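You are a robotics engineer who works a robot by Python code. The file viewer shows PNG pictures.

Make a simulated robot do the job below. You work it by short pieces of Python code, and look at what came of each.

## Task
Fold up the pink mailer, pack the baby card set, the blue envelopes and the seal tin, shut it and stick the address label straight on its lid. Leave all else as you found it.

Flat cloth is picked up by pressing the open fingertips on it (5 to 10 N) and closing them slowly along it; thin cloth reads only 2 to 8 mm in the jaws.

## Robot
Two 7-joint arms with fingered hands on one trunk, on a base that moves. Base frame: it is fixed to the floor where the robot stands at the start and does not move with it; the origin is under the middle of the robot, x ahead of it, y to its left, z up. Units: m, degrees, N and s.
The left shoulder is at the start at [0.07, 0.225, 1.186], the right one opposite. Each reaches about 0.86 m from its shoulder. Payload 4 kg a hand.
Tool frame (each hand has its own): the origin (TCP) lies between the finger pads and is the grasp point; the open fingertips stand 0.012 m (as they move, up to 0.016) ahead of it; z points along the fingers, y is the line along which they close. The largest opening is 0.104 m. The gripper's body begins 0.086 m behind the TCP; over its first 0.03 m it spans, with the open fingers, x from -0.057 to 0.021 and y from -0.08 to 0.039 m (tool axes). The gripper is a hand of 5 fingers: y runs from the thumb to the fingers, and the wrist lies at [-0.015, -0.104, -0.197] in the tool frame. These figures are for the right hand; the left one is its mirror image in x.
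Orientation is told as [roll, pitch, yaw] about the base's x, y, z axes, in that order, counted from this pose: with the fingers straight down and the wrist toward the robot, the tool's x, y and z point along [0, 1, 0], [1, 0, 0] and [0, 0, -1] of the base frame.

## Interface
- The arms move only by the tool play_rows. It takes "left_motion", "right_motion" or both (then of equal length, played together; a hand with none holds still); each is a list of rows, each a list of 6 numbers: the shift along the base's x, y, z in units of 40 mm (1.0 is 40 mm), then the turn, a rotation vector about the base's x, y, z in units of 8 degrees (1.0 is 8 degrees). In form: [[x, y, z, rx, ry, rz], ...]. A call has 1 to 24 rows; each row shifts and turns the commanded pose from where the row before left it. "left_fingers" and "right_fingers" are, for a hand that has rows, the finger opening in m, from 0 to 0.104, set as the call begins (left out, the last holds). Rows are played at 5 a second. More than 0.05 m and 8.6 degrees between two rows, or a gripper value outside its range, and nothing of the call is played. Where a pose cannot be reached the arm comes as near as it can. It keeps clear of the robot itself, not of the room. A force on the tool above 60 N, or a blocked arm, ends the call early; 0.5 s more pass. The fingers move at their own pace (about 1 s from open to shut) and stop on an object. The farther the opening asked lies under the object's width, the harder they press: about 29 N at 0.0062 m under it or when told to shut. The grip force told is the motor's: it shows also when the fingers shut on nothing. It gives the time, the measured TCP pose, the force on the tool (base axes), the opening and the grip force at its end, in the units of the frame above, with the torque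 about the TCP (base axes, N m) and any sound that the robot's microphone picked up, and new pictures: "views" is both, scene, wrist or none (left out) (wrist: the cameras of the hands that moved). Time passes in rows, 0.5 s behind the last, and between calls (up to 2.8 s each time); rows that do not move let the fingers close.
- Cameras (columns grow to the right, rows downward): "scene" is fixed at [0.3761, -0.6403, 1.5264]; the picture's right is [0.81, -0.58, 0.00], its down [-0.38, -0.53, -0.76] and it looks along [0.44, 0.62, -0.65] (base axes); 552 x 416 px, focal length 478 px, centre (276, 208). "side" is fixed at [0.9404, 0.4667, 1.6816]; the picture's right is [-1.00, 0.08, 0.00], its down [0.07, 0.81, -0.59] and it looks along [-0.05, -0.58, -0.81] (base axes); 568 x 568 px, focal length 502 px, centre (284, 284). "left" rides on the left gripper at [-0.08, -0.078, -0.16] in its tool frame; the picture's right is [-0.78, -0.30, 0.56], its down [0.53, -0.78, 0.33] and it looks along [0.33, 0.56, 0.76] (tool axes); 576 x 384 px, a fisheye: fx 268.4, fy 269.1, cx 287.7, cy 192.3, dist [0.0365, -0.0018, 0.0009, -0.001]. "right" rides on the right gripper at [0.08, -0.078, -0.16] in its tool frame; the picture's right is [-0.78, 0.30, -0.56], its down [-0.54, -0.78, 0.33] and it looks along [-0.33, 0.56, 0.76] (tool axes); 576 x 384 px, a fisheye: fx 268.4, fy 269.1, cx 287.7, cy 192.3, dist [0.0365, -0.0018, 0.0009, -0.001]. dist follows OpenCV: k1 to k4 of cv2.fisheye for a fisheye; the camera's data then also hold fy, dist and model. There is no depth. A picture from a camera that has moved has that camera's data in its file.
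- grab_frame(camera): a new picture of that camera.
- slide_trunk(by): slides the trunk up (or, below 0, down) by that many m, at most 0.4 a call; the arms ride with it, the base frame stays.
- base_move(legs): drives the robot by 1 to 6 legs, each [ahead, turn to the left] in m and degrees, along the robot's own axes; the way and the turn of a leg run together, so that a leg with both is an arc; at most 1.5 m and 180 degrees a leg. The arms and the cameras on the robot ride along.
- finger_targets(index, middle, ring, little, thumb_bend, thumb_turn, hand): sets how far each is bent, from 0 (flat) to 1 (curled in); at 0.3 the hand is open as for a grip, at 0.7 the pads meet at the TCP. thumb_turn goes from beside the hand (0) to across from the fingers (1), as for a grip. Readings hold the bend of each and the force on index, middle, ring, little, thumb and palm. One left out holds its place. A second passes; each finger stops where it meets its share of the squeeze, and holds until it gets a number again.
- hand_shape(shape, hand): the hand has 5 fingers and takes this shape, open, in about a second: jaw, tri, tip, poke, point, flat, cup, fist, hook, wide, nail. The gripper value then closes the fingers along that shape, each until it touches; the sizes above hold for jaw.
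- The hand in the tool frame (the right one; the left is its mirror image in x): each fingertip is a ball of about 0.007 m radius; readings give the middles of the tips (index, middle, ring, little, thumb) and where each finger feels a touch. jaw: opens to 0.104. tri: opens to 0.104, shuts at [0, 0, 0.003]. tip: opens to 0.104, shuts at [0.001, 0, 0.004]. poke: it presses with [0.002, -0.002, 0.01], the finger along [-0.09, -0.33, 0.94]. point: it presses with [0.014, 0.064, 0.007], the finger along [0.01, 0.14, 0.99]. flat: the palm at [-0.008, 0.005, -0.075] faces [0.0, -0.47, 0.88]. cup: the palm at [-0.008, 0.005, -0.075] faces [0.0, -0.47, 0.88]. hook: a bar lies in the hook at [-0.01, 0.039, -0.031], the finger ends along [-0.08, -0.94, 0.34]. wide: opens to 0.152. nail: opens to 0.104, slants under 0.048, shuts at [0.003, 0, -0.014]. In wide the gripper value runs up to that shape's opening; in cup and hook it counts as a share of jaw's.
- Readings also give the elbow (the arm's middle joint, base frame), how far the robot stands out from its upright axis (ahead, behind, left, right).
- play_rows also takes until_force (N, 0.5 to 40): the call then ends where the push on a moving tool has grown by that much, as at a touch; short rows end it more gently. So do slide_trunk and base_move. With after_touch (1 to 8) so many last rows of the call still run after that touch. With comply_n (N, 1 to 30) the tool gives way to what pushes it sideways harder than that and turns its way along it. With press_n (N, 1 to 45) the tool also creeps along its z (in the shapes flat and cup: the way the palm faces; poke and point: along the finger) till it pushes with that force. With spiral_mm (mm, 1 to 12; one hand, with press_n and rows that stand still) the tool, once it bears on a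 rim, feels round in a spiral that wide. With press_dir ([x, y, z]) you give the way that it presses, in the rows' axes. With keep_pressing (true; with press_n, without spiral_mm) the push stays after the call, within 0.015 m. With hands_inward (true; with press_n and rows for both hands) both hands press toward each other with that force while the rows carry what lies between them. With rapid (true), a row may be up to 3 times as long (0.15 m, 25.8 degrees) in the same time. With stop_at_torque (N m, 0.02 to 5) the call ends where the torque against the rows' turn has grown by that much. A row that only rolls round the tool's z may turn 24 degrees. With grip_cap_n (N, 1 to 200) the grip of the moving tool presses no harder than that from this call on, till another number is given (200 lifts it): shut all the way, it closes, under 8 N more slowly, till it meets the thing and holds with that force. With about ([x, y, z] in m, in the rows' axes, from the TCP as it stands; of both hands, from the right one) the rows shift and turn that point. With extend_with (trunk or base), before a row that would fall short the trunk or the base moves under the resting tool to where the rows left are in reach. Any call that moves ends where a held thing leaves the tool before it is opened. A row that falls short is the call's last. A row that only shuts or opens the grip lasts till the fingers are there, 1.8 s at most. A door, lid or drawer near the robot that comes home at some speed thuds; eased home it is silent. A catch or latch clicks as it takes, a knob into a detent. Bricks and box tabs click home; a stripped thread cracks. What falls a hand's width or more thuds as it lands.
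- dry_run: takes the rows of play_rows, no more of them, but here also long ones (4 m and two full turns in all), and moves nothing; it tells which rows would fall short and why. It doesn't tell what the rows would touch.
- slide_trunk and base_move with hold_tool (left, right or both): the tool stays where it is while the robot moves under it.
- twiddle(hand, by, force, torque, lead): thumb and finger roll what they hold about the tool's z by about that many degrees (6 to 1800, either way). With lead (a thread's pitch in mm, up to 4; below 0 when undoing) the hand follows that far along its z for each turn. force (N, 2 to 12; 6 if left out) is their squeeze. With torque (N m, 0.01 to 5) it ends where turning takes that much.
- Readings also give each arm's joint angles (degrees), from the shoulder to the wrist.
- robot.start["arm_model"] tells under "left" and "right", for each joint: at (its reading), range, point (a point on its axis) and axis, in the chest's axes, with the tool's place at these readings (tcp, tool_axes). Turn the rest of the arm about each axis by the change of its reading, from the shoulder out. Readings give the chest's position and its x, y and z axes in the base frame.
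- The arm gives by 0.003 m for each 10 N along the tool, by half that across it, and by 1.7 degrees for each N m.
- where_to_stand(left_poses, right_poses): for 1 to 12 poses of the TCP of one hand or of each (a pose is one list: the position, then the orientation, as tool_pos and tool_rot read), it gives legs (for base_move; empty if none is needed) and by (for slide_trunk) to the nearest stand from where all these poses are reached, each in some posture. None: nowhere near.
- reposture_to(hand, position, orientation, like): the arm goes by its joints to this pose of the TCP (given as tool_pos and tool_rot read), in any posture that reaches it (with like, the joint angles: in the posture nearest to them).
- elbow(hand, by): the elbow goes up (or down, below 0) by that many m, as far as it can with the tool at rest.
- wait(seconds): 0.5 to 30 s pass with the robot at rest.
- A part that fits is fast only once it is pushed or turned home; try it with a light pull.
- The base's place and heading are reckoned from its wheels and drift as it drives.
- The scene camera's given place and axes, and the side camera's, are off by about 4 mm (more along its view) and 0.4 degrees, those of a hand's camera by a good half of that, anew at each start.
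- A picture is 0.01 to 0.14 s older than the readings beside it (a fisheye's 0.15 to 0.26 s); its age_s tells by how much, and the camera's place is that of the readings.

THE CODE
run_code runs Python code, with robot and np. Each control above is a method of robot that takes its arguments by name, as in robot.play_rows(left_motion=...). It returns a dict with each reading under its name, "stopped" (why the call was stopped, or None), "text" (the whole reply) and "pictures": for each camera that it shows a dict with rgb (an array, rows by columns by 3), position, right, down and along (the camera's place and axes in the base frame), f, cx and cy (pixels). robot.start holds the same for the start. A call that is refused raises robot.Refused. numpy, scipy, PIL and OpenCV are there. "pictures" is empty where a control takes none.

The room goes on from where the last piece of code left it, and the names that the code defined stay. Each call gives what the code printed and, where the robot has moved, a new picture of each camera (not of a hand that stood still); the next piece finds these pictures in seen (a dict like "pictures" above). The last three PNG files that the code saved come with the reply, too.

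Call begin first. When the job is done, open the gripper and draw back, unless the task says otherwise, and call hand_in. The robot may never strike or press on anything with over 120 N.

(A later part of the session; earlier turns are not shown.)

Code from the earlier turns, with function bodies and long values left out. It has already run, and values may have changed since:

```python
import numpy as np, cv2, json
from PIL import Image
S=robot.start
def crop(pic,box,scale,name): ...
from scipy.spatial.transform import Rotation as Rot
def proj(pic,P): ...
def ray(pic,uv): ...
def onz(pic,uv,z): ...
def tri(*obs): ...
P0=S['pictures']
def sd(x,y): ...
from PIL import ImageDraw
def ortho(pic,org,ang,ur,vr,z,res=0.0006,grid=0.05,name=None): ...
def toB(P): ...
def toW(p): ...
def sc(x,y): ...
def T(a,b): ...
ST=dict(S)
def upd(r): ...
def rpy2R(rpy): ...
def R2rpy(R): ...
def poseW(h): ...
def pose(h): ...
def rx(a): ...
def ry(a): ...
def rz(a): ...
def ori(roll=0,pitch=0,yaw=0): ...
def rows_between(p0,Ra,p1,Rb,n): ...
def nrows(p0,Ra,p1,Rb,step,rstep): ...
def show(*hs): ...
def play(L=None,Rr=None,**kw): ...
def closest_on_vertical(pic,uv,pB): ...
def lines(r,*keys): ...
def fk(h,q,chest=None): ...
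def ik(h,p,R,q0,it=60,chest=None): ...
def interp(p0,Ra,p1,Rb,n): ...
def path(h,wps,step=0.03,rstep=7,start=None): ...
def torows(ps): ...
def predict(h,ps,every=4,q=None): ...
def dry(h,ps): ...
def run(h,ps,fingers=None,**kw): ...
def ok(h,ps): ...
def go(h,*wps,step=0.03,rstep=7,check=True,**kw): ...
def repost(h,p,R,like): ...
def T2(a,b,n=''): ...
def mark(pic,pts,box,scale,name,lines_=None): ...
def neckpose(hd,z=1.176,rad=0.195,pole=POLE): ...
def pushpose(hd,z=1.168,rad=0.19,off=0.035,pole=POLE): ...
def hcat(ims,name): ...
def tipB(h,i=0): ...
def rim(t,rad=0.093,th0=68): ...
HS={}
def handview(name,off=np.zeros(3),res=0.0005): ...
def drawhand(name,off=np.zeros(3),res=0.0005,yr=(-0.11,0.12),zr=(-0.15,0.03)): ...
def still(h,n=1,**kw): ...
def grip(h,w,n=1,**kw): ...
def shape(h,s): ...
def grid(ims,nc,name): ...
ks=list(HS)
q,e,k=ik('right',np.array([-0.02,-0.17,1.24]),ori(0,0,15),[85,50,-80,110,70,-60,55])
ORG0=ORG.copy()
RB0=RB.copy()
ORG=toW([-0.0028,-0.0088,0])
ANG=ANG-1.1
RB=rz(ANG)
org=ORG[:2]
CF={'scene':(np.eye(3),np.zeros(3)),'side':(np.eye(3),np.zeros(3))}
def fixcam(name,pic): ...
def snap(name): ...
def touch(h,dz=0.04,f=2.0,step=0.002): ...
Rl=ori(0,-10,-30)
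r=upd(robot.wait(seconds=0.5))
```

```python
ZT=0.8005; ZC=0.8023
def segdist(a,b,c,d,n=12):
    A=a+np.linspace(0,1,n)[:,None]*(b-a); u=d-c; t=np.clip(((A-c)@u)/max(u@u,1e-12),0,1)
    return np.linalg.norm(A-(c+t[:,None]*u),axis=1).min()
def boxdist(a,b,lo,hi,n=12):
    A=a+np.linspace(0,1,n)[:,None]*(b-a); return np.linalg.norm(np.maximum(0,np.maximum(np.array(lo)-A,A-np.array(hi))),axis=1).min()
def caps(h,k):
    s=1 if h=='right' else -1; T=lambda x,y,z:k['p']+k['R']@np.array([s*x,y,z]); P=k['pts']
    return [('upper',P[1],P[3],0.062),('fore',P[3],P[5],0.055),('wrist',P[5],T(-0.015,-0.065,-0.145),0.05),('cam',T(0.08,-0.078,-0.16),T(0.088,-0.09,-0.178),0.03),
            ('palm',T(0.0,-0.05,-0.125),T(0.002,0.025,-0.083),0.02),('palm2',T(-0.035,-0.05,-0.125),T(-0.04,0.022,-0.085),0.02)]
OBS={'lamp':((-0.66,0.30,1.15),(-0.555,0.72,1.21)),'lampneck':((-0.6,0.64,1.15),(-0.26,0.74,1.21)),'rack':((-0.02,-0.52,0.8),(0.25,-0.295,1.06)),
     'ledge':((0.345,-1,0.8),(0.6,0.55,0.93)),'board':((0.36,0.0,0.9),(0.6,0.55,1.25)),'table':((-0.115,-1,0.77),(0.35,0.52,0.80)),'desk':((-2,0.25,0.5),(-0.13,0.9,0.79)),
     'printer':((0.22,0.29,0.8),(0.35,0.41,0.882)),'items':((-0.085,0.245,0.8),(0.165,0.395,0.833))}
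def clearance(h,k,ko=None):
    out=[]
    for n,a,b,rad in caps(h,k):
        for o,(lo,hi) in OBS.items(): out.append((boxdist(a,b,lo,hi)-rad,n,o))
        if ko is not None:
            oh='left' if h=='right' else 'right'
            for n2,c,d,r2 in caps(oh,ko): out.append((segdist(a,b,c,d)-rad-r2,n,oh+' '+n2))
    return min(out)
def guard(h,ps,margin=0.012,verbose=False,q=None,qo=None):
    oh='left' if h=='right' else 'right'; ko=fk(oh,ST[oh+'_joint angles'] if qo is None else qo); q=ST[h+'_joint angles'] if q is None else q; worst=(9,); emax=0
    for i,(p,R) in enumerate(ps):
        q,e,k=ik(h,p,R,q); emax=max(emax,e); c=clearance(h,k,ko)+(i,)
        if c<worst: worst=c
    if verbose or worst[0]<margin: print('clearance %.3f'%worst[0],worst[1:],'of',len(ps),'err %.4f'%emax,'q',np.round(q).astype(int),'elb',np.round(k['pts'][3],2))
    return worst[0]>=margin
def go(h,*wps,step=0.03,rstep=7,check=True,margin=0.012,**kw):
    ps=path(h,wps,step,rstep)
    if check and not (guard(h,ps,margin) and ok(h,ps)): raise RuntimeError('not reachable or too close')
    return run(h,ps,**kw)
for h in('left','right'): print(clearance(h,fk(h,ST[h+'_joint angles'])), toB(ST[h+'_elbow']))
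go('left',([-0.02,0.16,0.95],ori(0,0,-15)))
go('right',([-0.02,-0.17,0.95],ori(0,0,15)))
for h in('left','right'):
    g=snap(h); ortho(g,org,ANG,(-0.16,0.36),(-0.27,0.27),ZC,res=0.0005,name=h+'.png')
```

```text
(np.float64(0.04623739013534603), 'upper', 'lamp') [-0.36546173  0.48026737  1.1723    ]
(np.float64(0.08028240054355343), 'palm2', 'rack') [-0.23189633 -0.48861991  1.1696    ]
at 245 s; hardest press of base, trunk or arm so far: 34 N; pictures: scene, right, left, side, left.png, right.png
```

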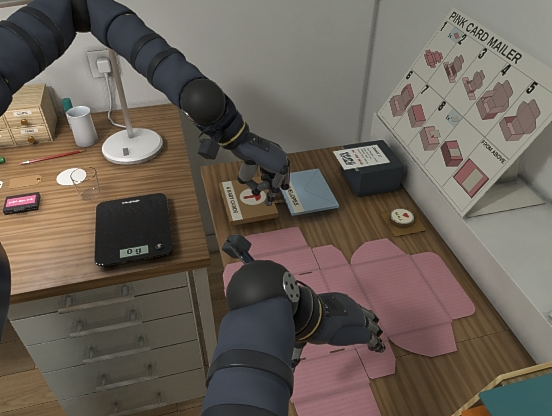

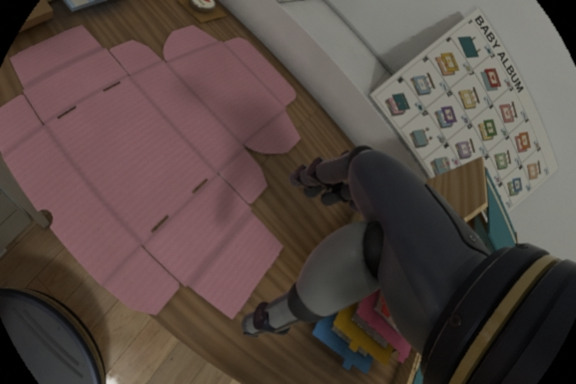

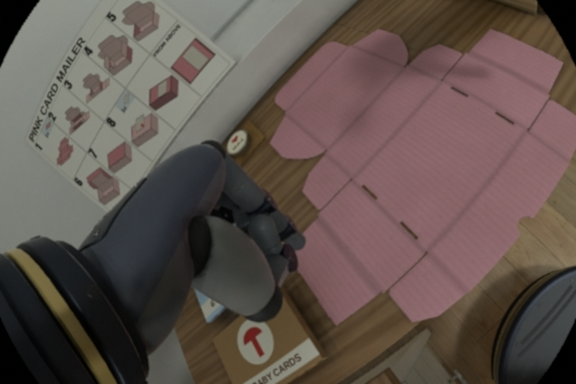

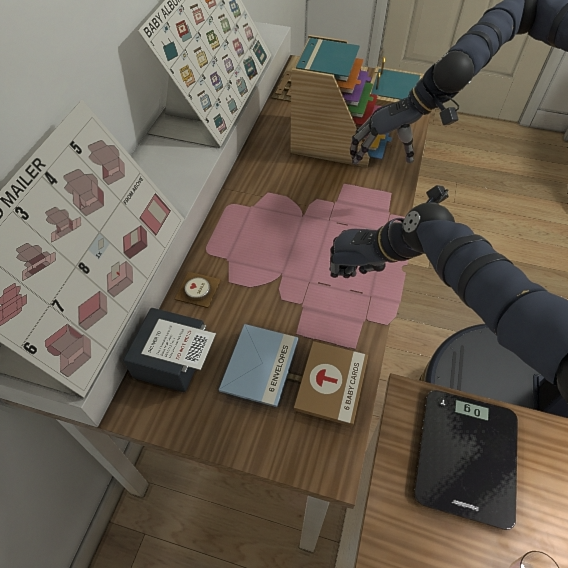

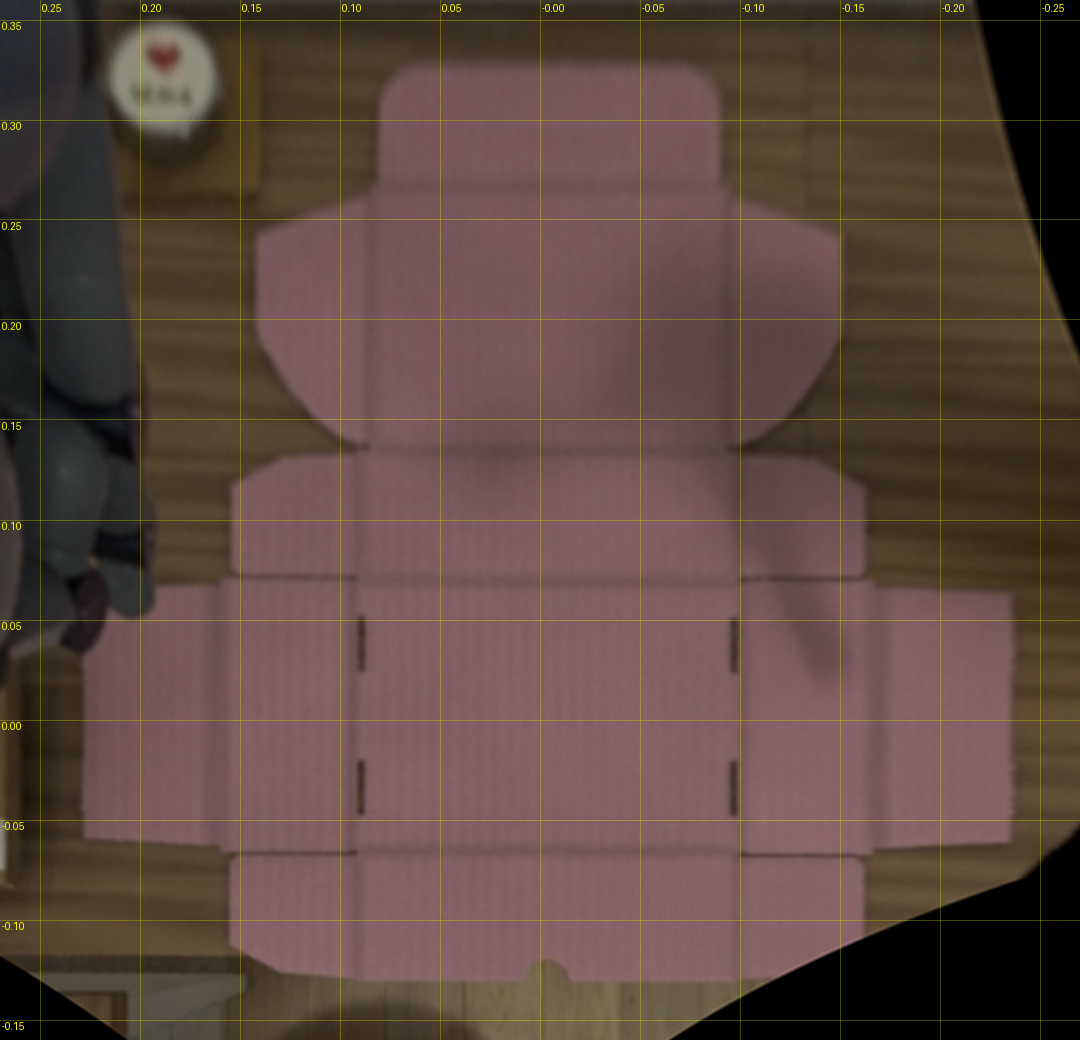

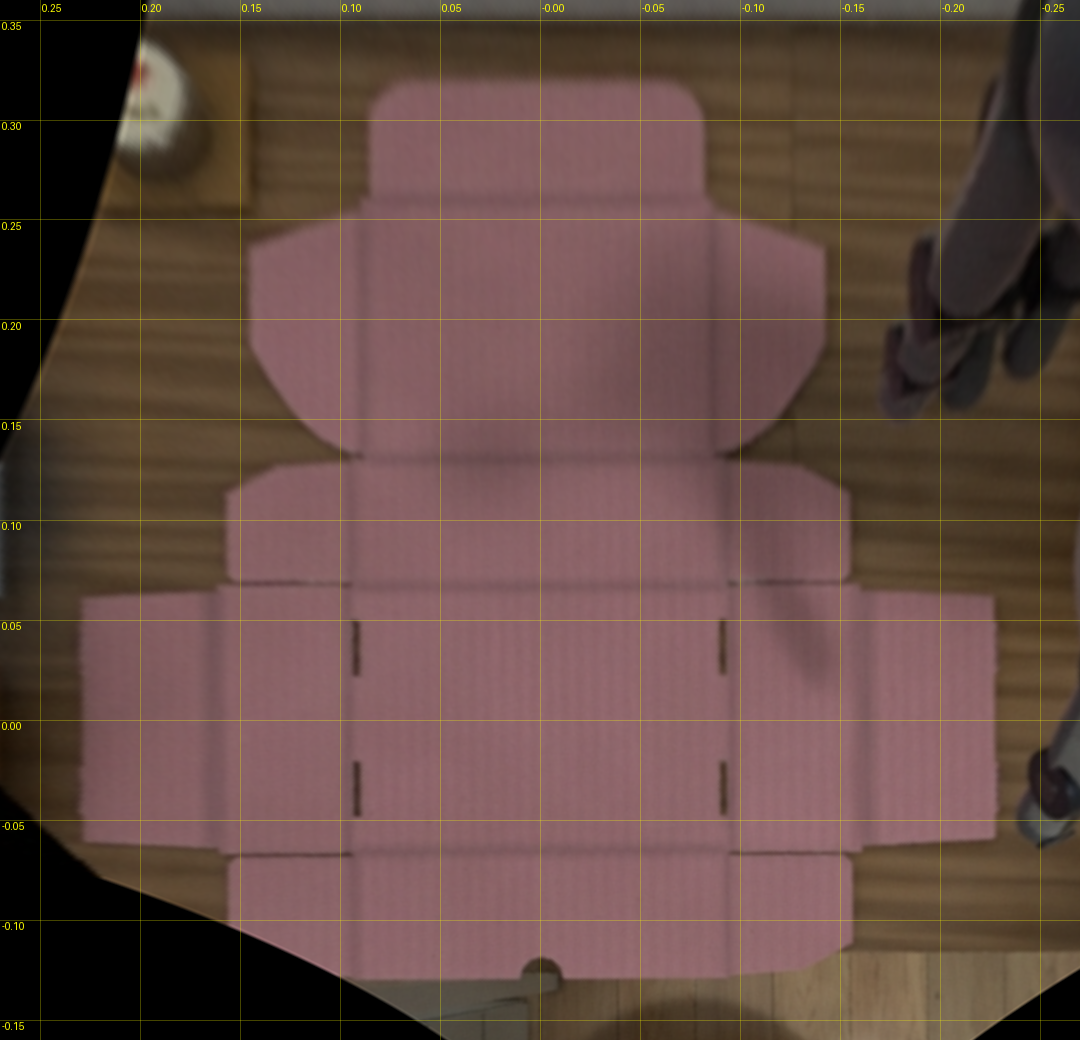

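```python
CAL=[]
def shot(h):
    upd(robot.wait(seconds=0.5)); g=robot.grab_frame(camera=h); upd(g); CAL.append((h,g['pictures'][h],pose(h)))
shot('left'); shot('right')
go('left',([-0.03,0.22,1.0],ori(0,0,-15)))
for p,R in [([0.05,-0.10,0.93],ori(0,5,-15)),([0.12,-0.05,0.98],ori(-10,15,20)),([0.03,-0.06,0.95],ori(0,10,60)),([0.05,-0.14,1.05],ori(10,10,0)),([0.0,-0.16,0.90],ori(0,-15,10))]:
    go('right',(p,R)); shot('right')
go('right',([-0.06,-0.23,1.02],ori(0,0,10)))
for p,R in [([0.05,0.10,0.93],ori(0,5,15)),([0.12,0.05,0.98],ori(10,15,-20)),([0.03,0.06,0.95],ori(0,10,-60)),([0.05,0.14,1.05],ori(-10,10,0)),([0.0,0.16,0.90],ori(0,-15,-10))]:
    go('left',(p,R)); shot('left')
grid([Image.fromarray(c[1]['rgb']).resize((384,256)) for c in CAL],4,'a.png')
```

```text
at 278 s; hardest press of base, trunk or arm so far: 34 N; pictures: scene, right, left, side, a.png
```

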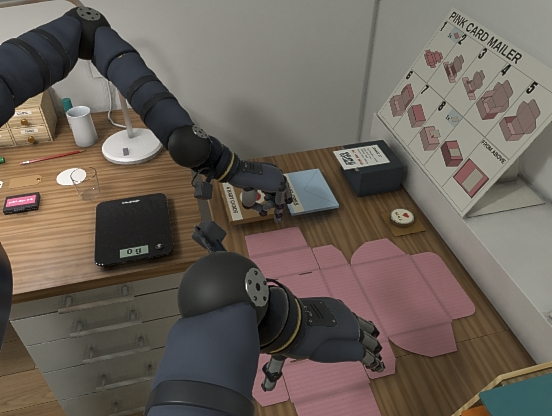

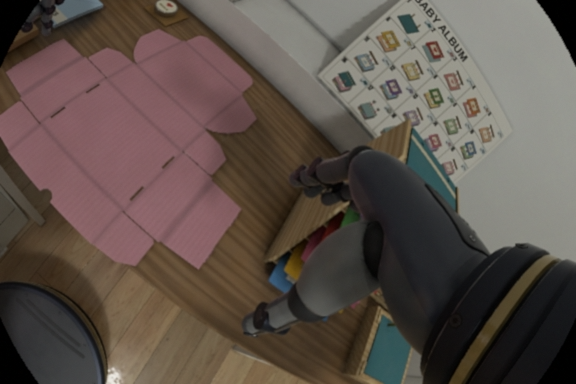

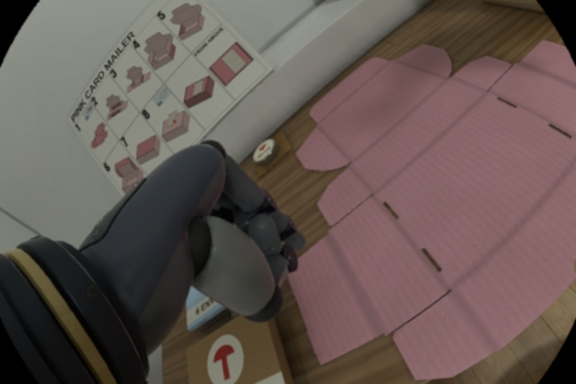

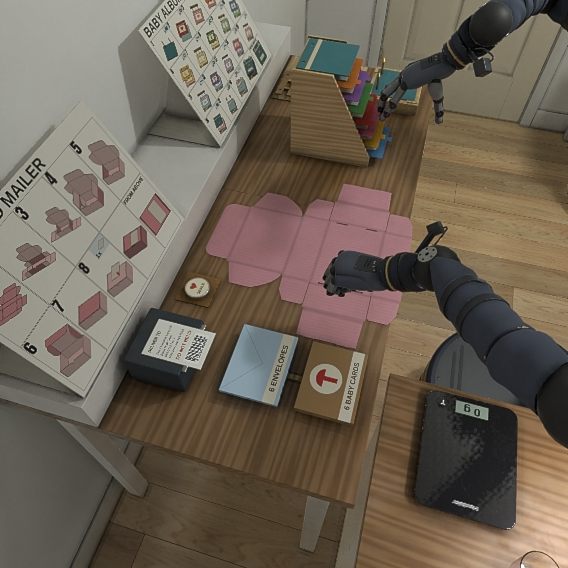

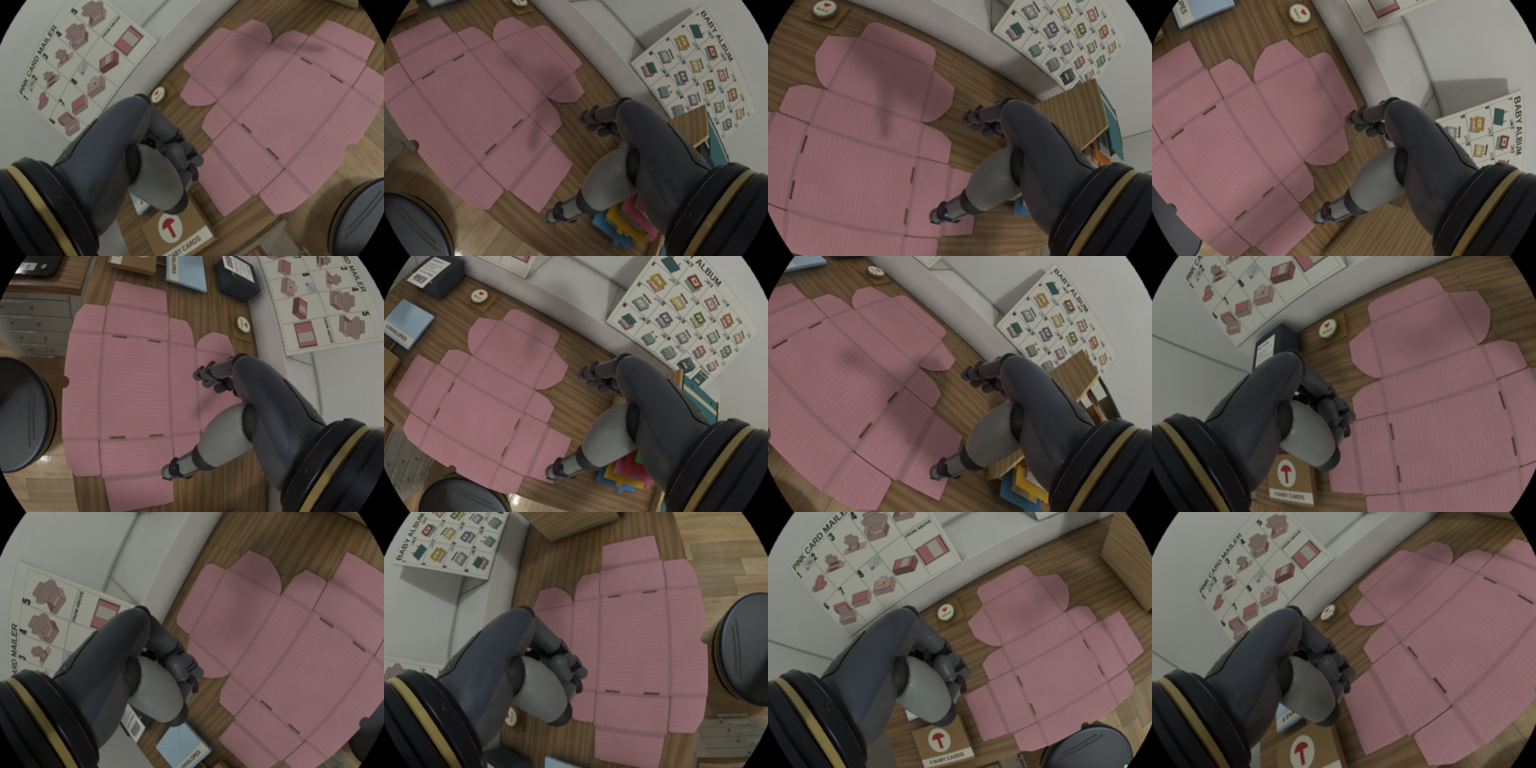

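```python
from scipy.optimize import least_squares
def patch(pic,c,half,res=0.0004,z=ZC):
    s=np.arange(-half,half+1)*res; uu,vv=np.meshgrid(c[0]+s,c[1]+s,indexing='ij')
    uv=proj(pic,toW(np.stack([uu,vv,0*uu+z],-1))).astype(np.float32); H,W=pic['rgb'].shape[:2]
    valid=(uv[...,0].min()>2)&(uv[...,0].max()<W-3)&(uv[...,1].min()>2)&(uv[...,1].max()<H-3)
    im=cv2.remap(pic['rgb'],uv[...,0],uv[...,1],cv2.INTER_CUBIC).astype(np.float32)
    return cv2.GaussianBlur(im[...,0]*0.5+im[...,2]*0.5,(0,0),1.0),valid
feats=[(0.0365,0.092),(-0.034,0.092),(0.0365,-0.0915),(-0.034,-0.0915),(-0.12,0.0),(0.061,0.229),(-0.06,0.229),(0.061,-0.227),(-0.06,-0.227),(0.235,0.145),(0.235,-0.143),(0.131,0.095),(0.131,-0.093),(0.258,0.087),(0.258,-0.085),(0.069,0.158),(0.069,-0.157),(-0.066,0.158),(-0.066,-0.157),(0.314,0.08),(0.314,-0.077)]
ref=CAL[5][1]
def match(pic,c,refpic=ref,half=45,srch=22):
    t,v0=patch(refpic,c,half); im,v=patch(pic,c,half+srch)
    if not(v0 and v): return None
    m=cv2.matchTemplate(im,t,cv2.TM_CCOEFF_NORMED); i,j=np.unravel_index(m.argmax(),m.shape)
    if m[i,j]<0.88 or min(i,j)==0 or max(i,j)==2*srch: return None
    di=(m[i-1,j]-m[i+1,j])/(2*(m[i-1,j]-2*m[i,j]+m[i+1,j])); dj=(m[i,j-1]-m[i,j+1])/(2*(m[i,j-1]-2*m[i,j]+m[i,j+1]))
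    return proj(pic,toW([c[0]+(i+di-srch)*0.0004,c[1]+(j+dj-srch)*0.0004,ZC]))
OB=[]
for n,(h,pic,_) in enumerate(CAL):
    for f,c in enumerate(feats):
        uv=match(pic,c)
        if uv is not None: OB.append((n,f,uv))
print(len(OB),[sum(o[0]==n for o in OB) for n in range(12)])
def adj(pic,x):
    A=np.stack([pic['right'],pic['down'],pic['along']],1); B=A@Rot.from_rotvec(x[:3]).as_matrix()
    o=dict(pic); o['position']=pic['position']+A@x[3:6]; o['right'],o['down'],o['along']=B.T; o['cx']=pic['cx']+x[6]; o['cy']=pic['cy']+x[7]; return o
def resid(x):
    F=x[16:].reshape(-1,2); pics=[adj(pic,x[:8] if h=='left' else x[8:16]) for h,pic,_ in CAL]; out=[]
    for n,f,uv in OB: out+=list(proj(pics[n],toW([*F[f],ZC]))-uv)
    sig=np.array([0.005]*3+[0.003]*3+[0.4]*2)
    return np.r_[out,x[:8]/sig*0.5,x[8:16]/sig*0.5,(F-np.array(feats)).ravel()*5]
sol=least_squares(resid,np.r_[np.zeros(16),np.array(feats).ravel()],loss='soft_l1',f_scale=0.7,x_scale='jac')
print('before',np.std(resid(np.r_[np.zeros(16),np.array(feats).ravel()])[:2*len(OB)]),'after',np.std(sol.fun[:2*len(OB)]))
XC={'left':sol.x[:8],'right':sol.x[8:16]}; FT=sol.x[16:].reshape(-1,2)
for h in XC: print(h,np.round(np.degrees(XC[h][:3]),2),np.round(XC[h][3:6]*1000,1),XC[h][6:])
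print(np.round(FT*1000,1).tolist())
e=sol.fun[:2*len(OB)].reshape(-1,2); print([np.round(np.mean([e[i] for i,o in enumerate(OB) if o[0]==n],0),2).tolist() for n in range(12)])
```

```text
180 [15, 18, 14, 16, 11, 20, 15, 13, 16, 11, 18, 13]
before 1.6919582603017307 after 0.4601680596768978
left [-0.21 -0.16 -0.16] [ 4.  -1.   7.9] [ 0.04163569 -0.0982984 ]
right [-0.26  0.38  0.18] [-2.2 -1.8  3.7] [-0.10608142 -0.11551595]
[[39.1, 88.8], [-30.6, 89.3], [37.9, -92.5], [-31.9, -92.0], [-116.0, -0.8], [64.3, 224.1], [-60.0, 229.0], [61.3, -227.0], [-58.5, -226.5], [235.7, 139.8], [235.1, -144.4], [132.9, 91.1], [131.8, -94.7], [258.4, 82.3], [257.3, -87.6], [71.8, 153.7], [69.9, -157.5], [-61.9, 154.7], [-64.2, -157.0], [313.6, 75.4], [313.4, -79.8]]
[[-0.24, 0.05], [0.18, -0.03], [-0.17, 0.12], [-0.08, 0.01], [-0.09, 0.27], [-0.01, 0.07], [0.11, -0.07], [0.14, -0.16], [0.58, -0.53], [0.06, 0.1], [-0.44, 0.37], [-0.0, 0.06]]
at 278 s; hardest press of base, trunk or arm so far: 34 N; pictures: none, as the robot has not moved
```

```python
def resid2(x):
    F=x[17:].reshape(-1,2); pics=[adj(pic,x[:8] if h=='left' else x[8:16]) for h,pic,_ in CAL]; out=[]
    for n,f,uv in OB: out+=list(proj(pics[n],toW([*F[f],x[16]]))-uv)
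    sig=np.array([0.005]*3+[0.003]*3+[0.4]*2)
    return np.r_[out,x[:8]/sig*0.5,x[8:16]/sig*0.5,(F-np.array(feats)).ravel()*5]
s2=least_squares(resid2,np.r_[sol.x[:16],ZC,sol.x[16:]],loss='soft_l1',f_scale=0.7,x_scale='jac')
print(np.std(s2.fun[:2*len(OB)]),s2.x[16],s2.cost,sol.cost)
for x in (s2.x[:8],s2.x[8:16]): print(np.round(np.degrees(x[:3]),2),np.round(x[3:6]*1000,1),x[6:])
def fixcam(name,pic):
    if name in XC: return adj(pic,XC[name])
    Q,t=CF[name]; o=dict(pic); b=S['pictures'][name]
    o['position']=toW(Q@((b['position']-ORG0)@RB0)+t)
    for k in('right','down','along'): o[k]=RB@Q@(b[k]@RB0)
    return o
ortho(fixcam('right',CAL[4][1]),org,ANG,(-0.14,0.14),(-0.24,0.24),ZC,res=0.0003,grid=0.02,name='a.png')
ortho(fixcam('left',CAL[9][1]),org,ANG,(-0.14,0.14),(-0.24,0.24),ZC,res=0.0003,grid=0.02,name='b.png')
```

```text
0.45886319448989504 0.8034596471431578 21.363811778652085 22.65519001946787
[-0.24 -0.11 -0.17] [ 3.  -1.5  6.9] [ 0.02472428 -0.1079266 ]
[-0.27  0.32  0.18] [-1.1 -2.1  2.7] [-0.11264592 -0.11478384]
at 278 s; hardest press of base, trunk or arm so far: 34 N; pictures: a.png, b.png
```

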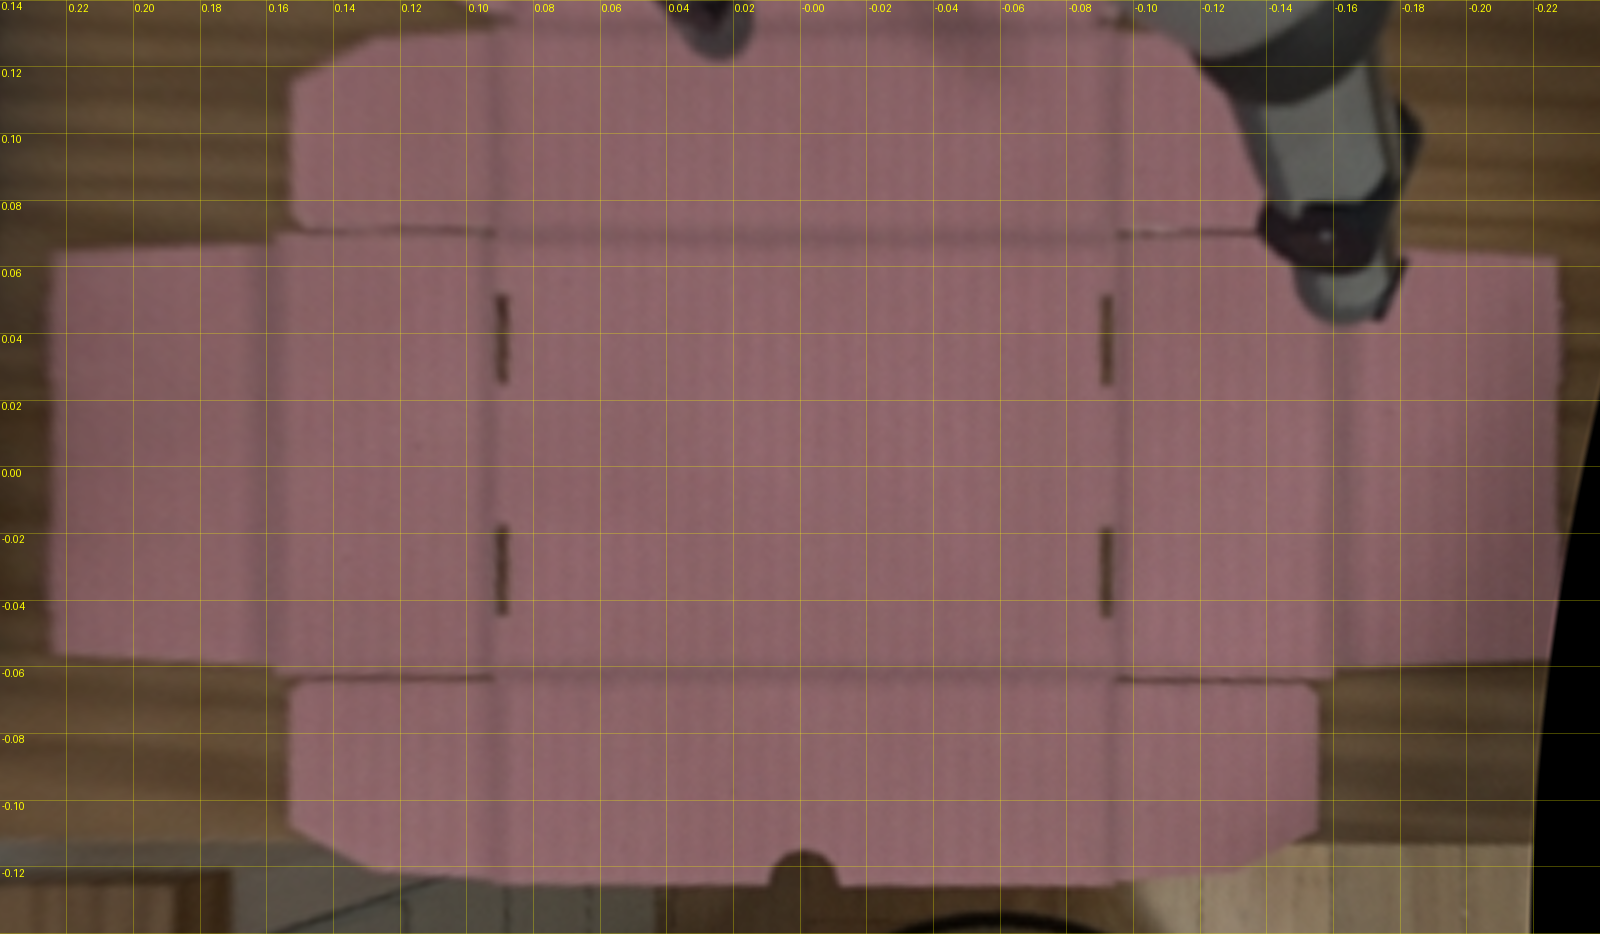

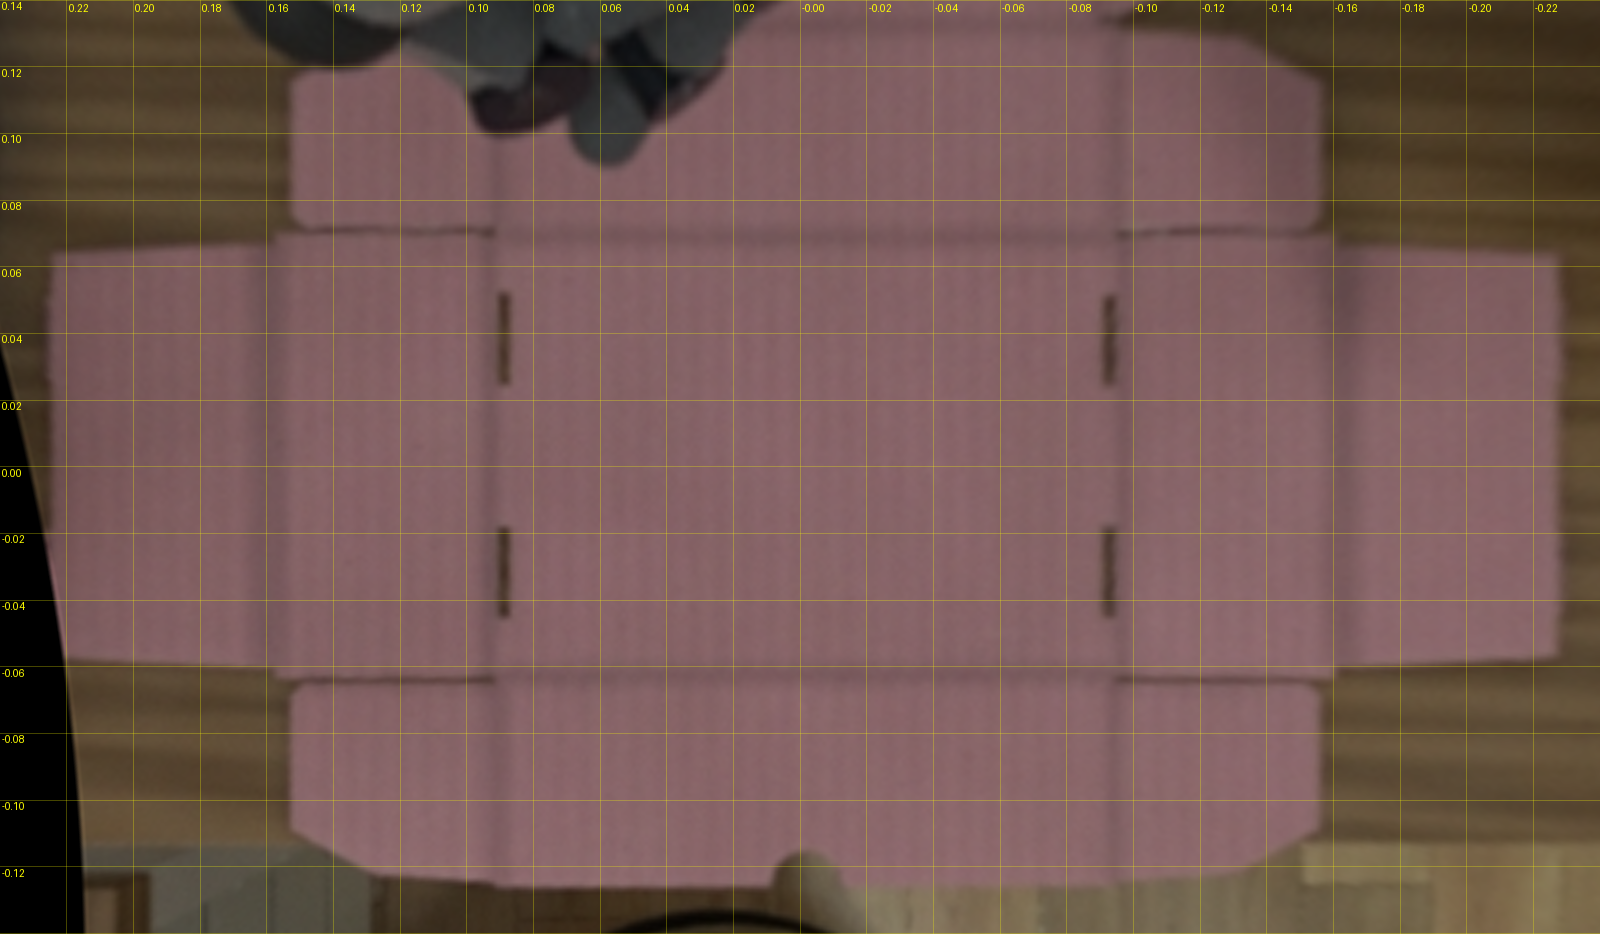

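```python
FW=np.array([toW([*f,ZC]) for f in FT])
refc=fixcam('right',ref)
OBF={}
for name in('scene','side'):
    pic=fixcam(name,P0[name]); OBF[name]=[(f,match(pic,c,refpic=refc)) for f,c in enumerate(FT)]; OBF[name]=[o for o in OBF[name] if o[1] is not None]; print(name,len(OBF[name]))
ORG=toW([0.0032,-0.0017,0]); ANG=ANG-0.1; RB=rz(ANG); org=ORG[:2]
for name in('scene','side'):
    def rf(x):
        CF[name]=(Rot.from_rotvec(x[:3]).as_matrix(),x[3:]); pic=fixcam(name,P0[name])
        b=(S['pictures'][name]['position']-ORG0)@RB0
        return np.r_[np.concatenate([proj(pic,FW[f])-uv for f,uv in OBF[name]]),x[:3]/0.007*0.3,(toB(pic['position'])-b)/0.006*0.3]
    s=least_squares(rf,np.zeros(6),loss='soft_l1',f_scale=0.5,x_scale='jac'); rf(s.x); print(name,np.std(s.fun[:-6]),np.degrees(s.x[:3]),toB(fixcam(name,P0[name])['position']))
HU,HV,HW,EV=0.0655,0.0955,0.0635,0.0932
def panels(a,base=(0,0,0)):
    # a: fold angles (deg). Each panel: frame with origin on the hinge, x outward, y along hinge, z inner normal
    g=lambda k:a.get(k,0); out={}
    def child(par,o,yaw,ang): R,t=par; return (R@rz(yaw)@ry(-ang), t+R@np.array([o[0],o[1],0]))
    def add(n,fr,pts): out[n]=(fr,np.array([fr[1]+fr[0]@np.array([x,y,0]) for x,y in pts]))
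    B=(rz(base[2]),np.array([base[0],base[1],ZC-0.001])); add('base',B,[(-HU,-HV),(HU,-HV),(HU,HV),(-HU,HV)])
    for n,yaw in(('F',180),('B',0)):
        W=child(B,(-HU if n=='F' else HU,0),yaw,g(n)); add(n,W,[(0,-EV),(HW,-EV),(HW,EV),(0,EV)])
        for s,sn in((1,'L'),(-1,'R')):
            sy=s*(1 if n=='B' else -1); E=child(W,(0,sy*EV),90*sy,g(n+sn)); add(n+sn,E,[(x,-sy*y) for x,y in[(0,0.002),(0.0613,0.002),(0.0613,0.047),(0.036,0.060),(0,0.0625)]])
    L=child(out['B'][0],(HW,0),0,g('lid')); add('lid',L,[(0,-0.088),(0.128,-0.088),(0.128,0.088),(0,0.088)])
    T=child(L,(0.128,0),0,g('tuck')); add('tuck',T,[(0,-0.083),(0.045,-0.083),(0.056,-0.077),(0.06,-0.066),(0.06,0.066),(0.056,0.077),(0.045,0.083),(0,0.083)])
    for s,sn in((1,'L'),(-1,'R')):
        Wg=child(L,(0,s*0.0875),90*s,g('w'+sn)); add('w'+sn,Wg,[(x,-s*y) for x,y in[(0,0.002),(0.012,0.005),(0.024,0.012),(0.04,0.03),(0.0555,0.058),(0.0555,0.104),(0,0.123)]])
        O=child(B,(0,s*HV),90*s,g('O'+sn)); add('O'+sn,O,[(0,-0.0665),(0.064,-0.0665),(0.064,0.0665),(0,0.0665)])
        Sx=child(O,(0.064,0),0,g('I'+sn)/2); I=child(Sx,(0.0055,0),0,g('I'+sn)/2); add('I'+sn,I,[(0,-0.064),(0.061,-0.0605),(0.061,0.0605),(0,0.064)])
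    return out
def overlay(pic,a,base=(0,0,0),box=None,scale=2.5,only=None,pad=25):
    Pn=panels(a,base); ls=[]
    for n,(fr,pts) in Pn.items():
        if only is None or n in only: ls+=[(pts[i],pts[(i+1)%len(pts)]) for i in range(len(pts))]
    if box is None:
        uv=proj(pic,toW(np.array([l[0] for l in ls]))); H,W=pic['rgb'].shape[:2]
        box=(int(max(0,uv[:,0].min()-pad)),int(max(0,uv[:,1].min()-pad)),int(min(W,uv[:,0].max()+pad)),int(min(H,uv[:,1].max()+pad)))
    return mark(pic,[],box,scale,None,ls)
PIXOFF=1
overlay(fixcam('side',P0['side']),{},scale=4).save('a.png'); overlay(fixcam('scene',P0['scene']),{},scale=4).save('b.png'); overlay(fixcam('right',CAL[5][1]),{},scale=4).save('c.png')
```

```text
scene 16
side 18
scene 0.09665556396817232 [-0.29635323 -0.0470617   0.31933196] [-0.18406382 -0.50869074  1.5212    ]
side 0.09927978730569892 [0.17104775 0.21251647 0.27420649] [-0.05432358  0.71776639  1.67730812]
at 278 s; hardest press of base, trunk or arm so far: 34 N; pictures: a.png, b.png, c.png
```

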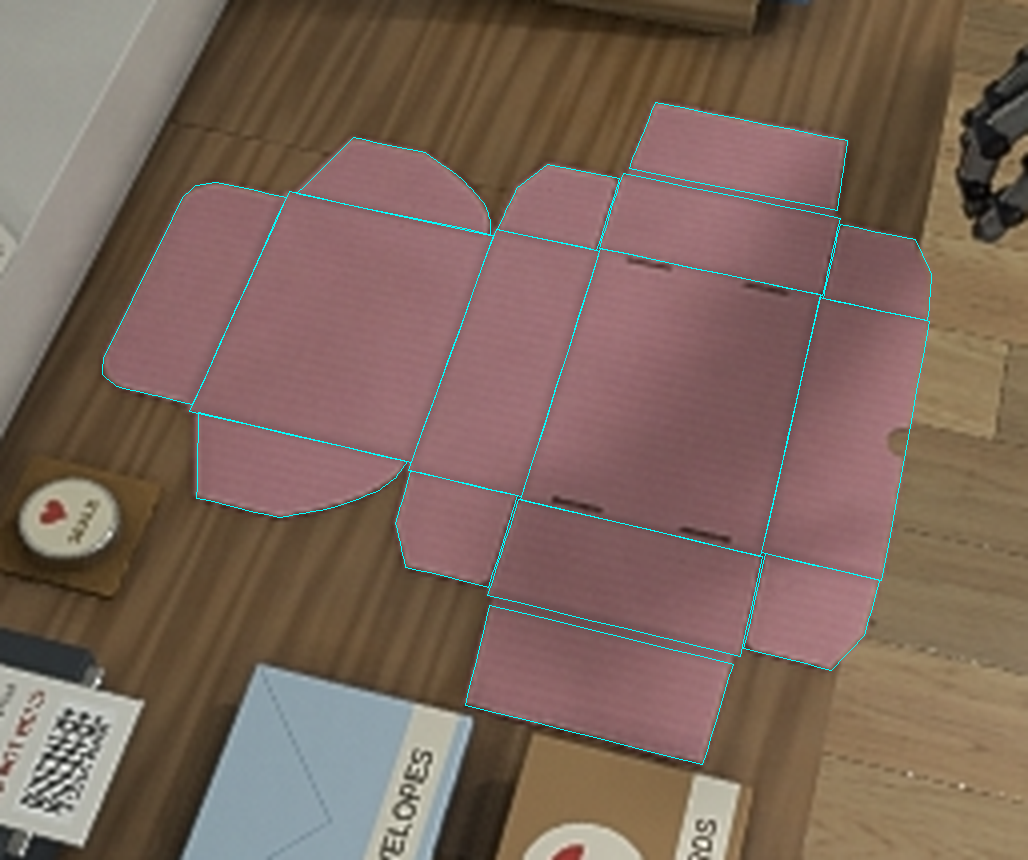

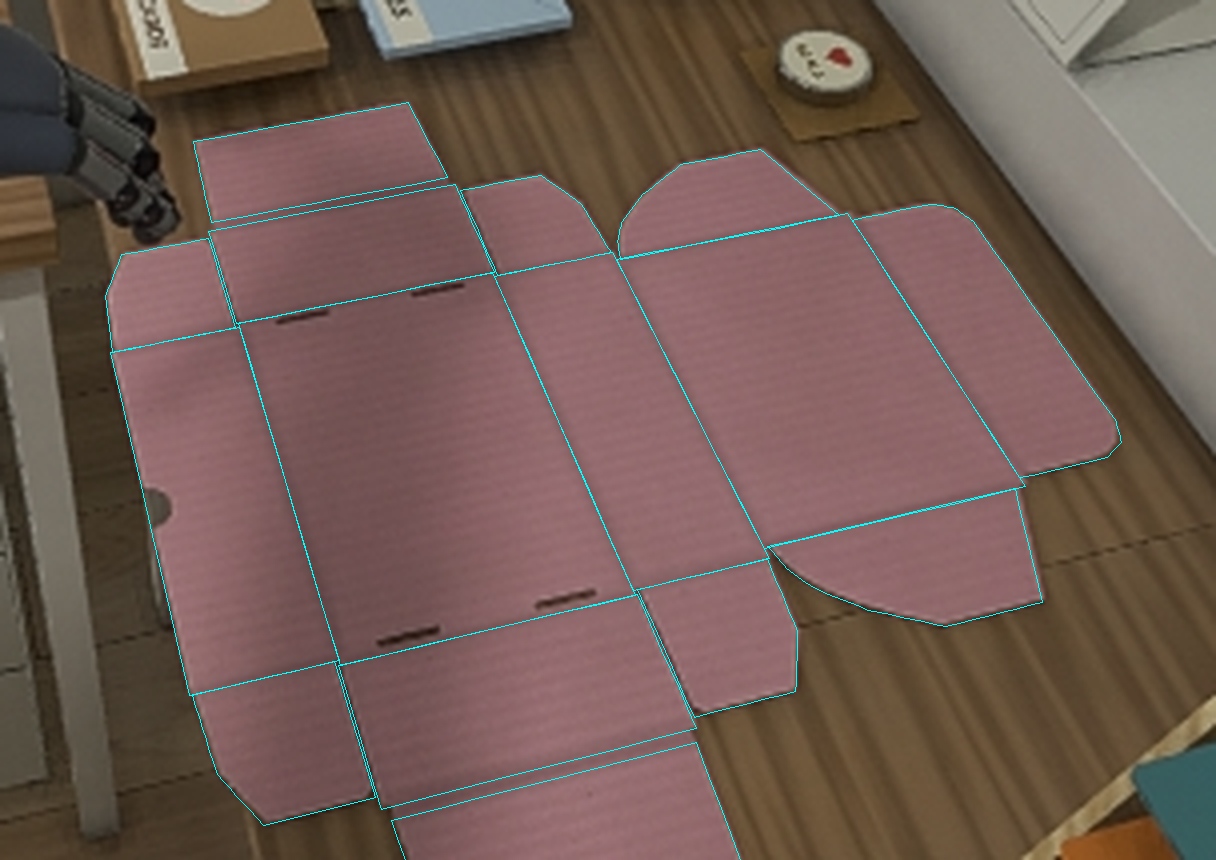

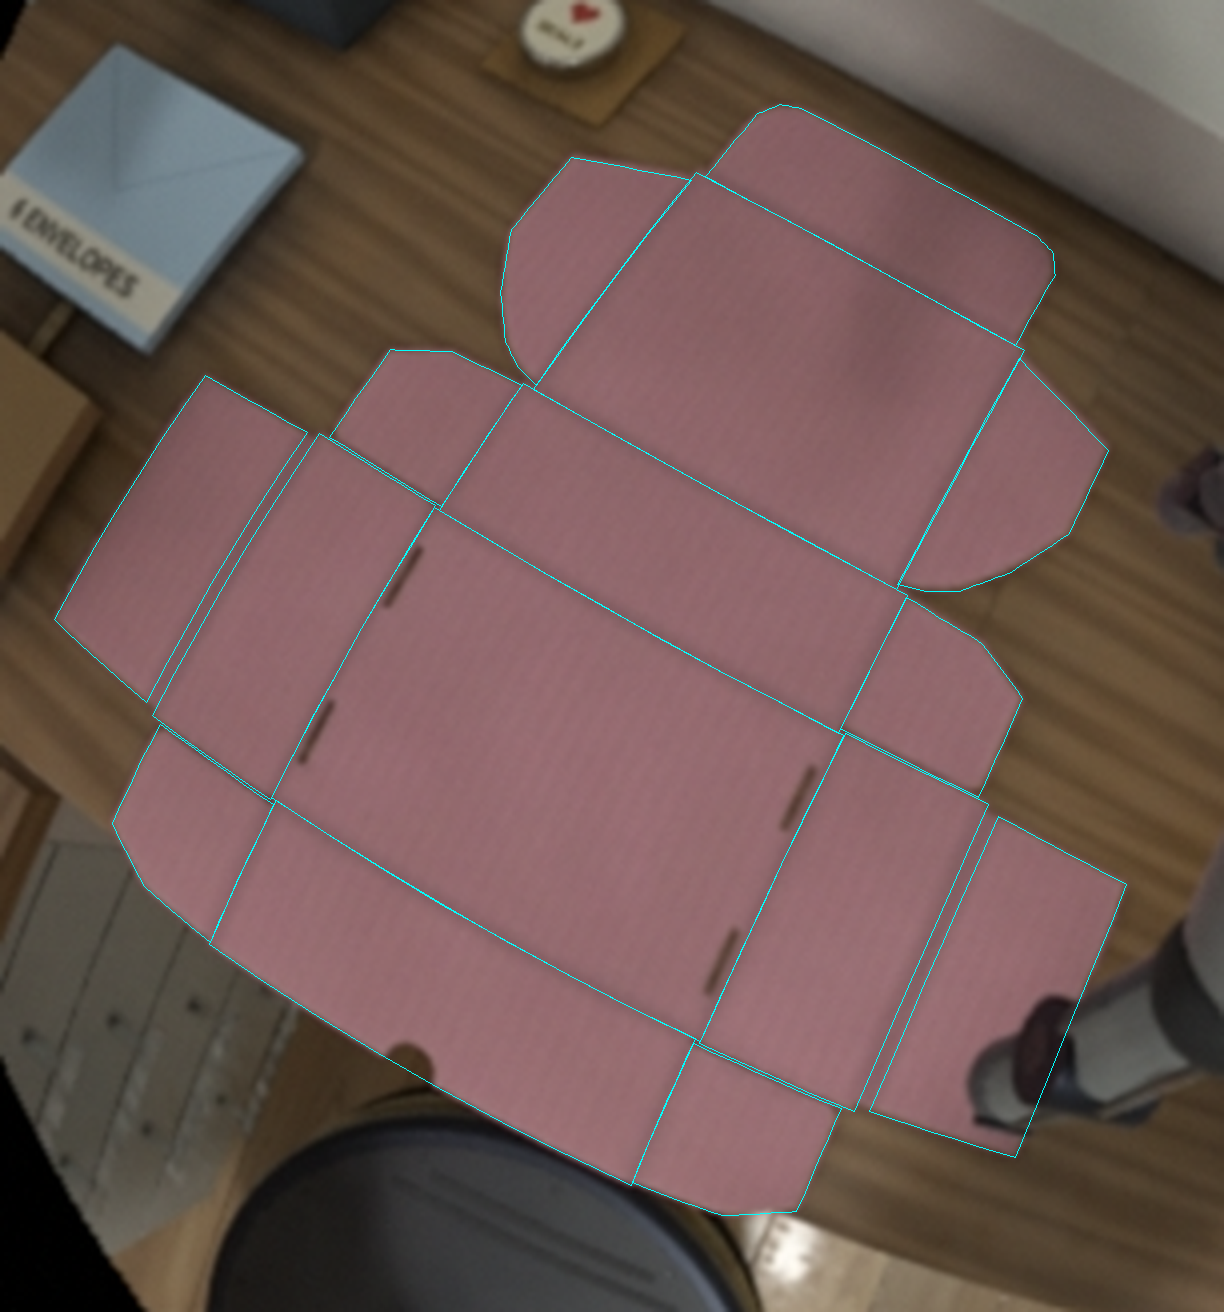

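```python
def tipT(h,i=0): return np.array(ST[h+'_fingertips'][i])
def at(h,P,R,i=0): return (np.array(P,float)-R@tipT(h,i),R)
def hold(h,P,R,n=8,above=0.03):
    go(h,at(h,[P[0],P[1],ZC+0.007+above],R))
    r=go(h,at(h,[P[0],P[1],ZC+0.007+0.004],R),step=0.008,until_force=3)
    r=still(h,8,press_n=n,press_dir=[0,0,-1],keep_pressing=True)
    print('hold',np.round(tipB(h),4),np.round(np.array(ST[h+'_wrist_force'])@RB,1),ST[h+'_finger forces']); return r
go('left',([0.0,0.14,0.93],ori(0,0,-40)))
shape('left','point'); shape('right','point'); upd(robot.wait(seconds=1))
print(ST['left_fingertips'],ST['right_fingertips'])
RLh=ori(0,10,-70)
go('left',at('left',[0.02,0.05,0.90],RLh))
hold('left',[0.02,0.05],RLh)
Rf=ori(0,-50,10)
ps=path('right',[at('right',[-0.15,-0.10,0.92],ori(0,-25,10)),at('right',[-0.155,-0.05,0.85],Rf),at('right',[-0.15,-0.05,0.787],Rf)])
predict('right',ps); print(guard('right',ps,verbose=True),ok('right',ps))
```

```text
[[-0.0125, 0.0593, 0.0036], [0.009, -0.0076, -0.0576], [0.0246, -0.0098, -0.063], [0.0369, -0.0107, -0.0677], [-0.0177, 0.031, -0.027]] [[0.0127, 0.0588, 0.0023], [-0.0096, -0.0073, -0.0583], [-0.0237, -0.0099, -0.0636], [-0.0365, -0.0093, -0.0667], [0.0181, 0.0303, -0.0265]]
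hold [0.0217 0.0435 0.8101] [0.  2.6 6.1] [6.3, 0.0, 0.1, 0.0, 0.0, 0.0]
0 [-0.061 -0.227  1.02 ] err 0.0000 [ 86  57 -79 126  61 -78  60] elb [-0.29 -0.54  1.18] wr [-0.16 -0.26  1.22]
4 [-0.131 -0.175  0.959] err 0.0144 [ 74  53 -89 143  26 -84  84] elb [-0.28 -0.53  1.13] wr [-0.26 -0.22  1.13]
8 [-0.201 -0.122  0.897] err 0.0330 [  57   38 -108  143  -18 -103   94] elb [-0.26 -0.46  1.03] wr [-0.36 -0.16  1.01]
12 [-0.192 -0.069  0.806] err 0.0000 [  44   24 -123  116  -56 -105  107] elb [-0.28 -0.39  0.95] wr [-0.4  -0.12  0.85]
15 [-0.187 -0.069  0.743] err 0.0000 [  40   21 -124  102  -57 -101  116] elb [-0.3  -0.38  0.94] wr [-0.4  -0.12  0.79]
clearance 0.037 ('palm2', 'rack', 0) of 16 err 0.0464 q [  40   21 -124  102  -57 -101  116] elb [-0.3  -0.38  0.94]
DRY: right hand would fall short: row 4, 5, 6, 7, 8 (row 4: joint 4 at its end (1 is at the shoulder); short by 0.007 m and 1.0 degrees; another posture of the arm reaches the last pose; with extend_with the robot looks for a place from which the rows are in reach)
right fingertips at the last pose, as now bent (base frame): [[0.573, -0.226, 0.788], [0.48, -0.23, 0.776], [0.473, -0.243, 0.778], [0.467, -0.255, 0.781], [0.534, -0.213, 0.786]]
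True False
at 292 s; hardest press of base, trunk or arm so far: 34 N; pictures: scene, right, left, side
```

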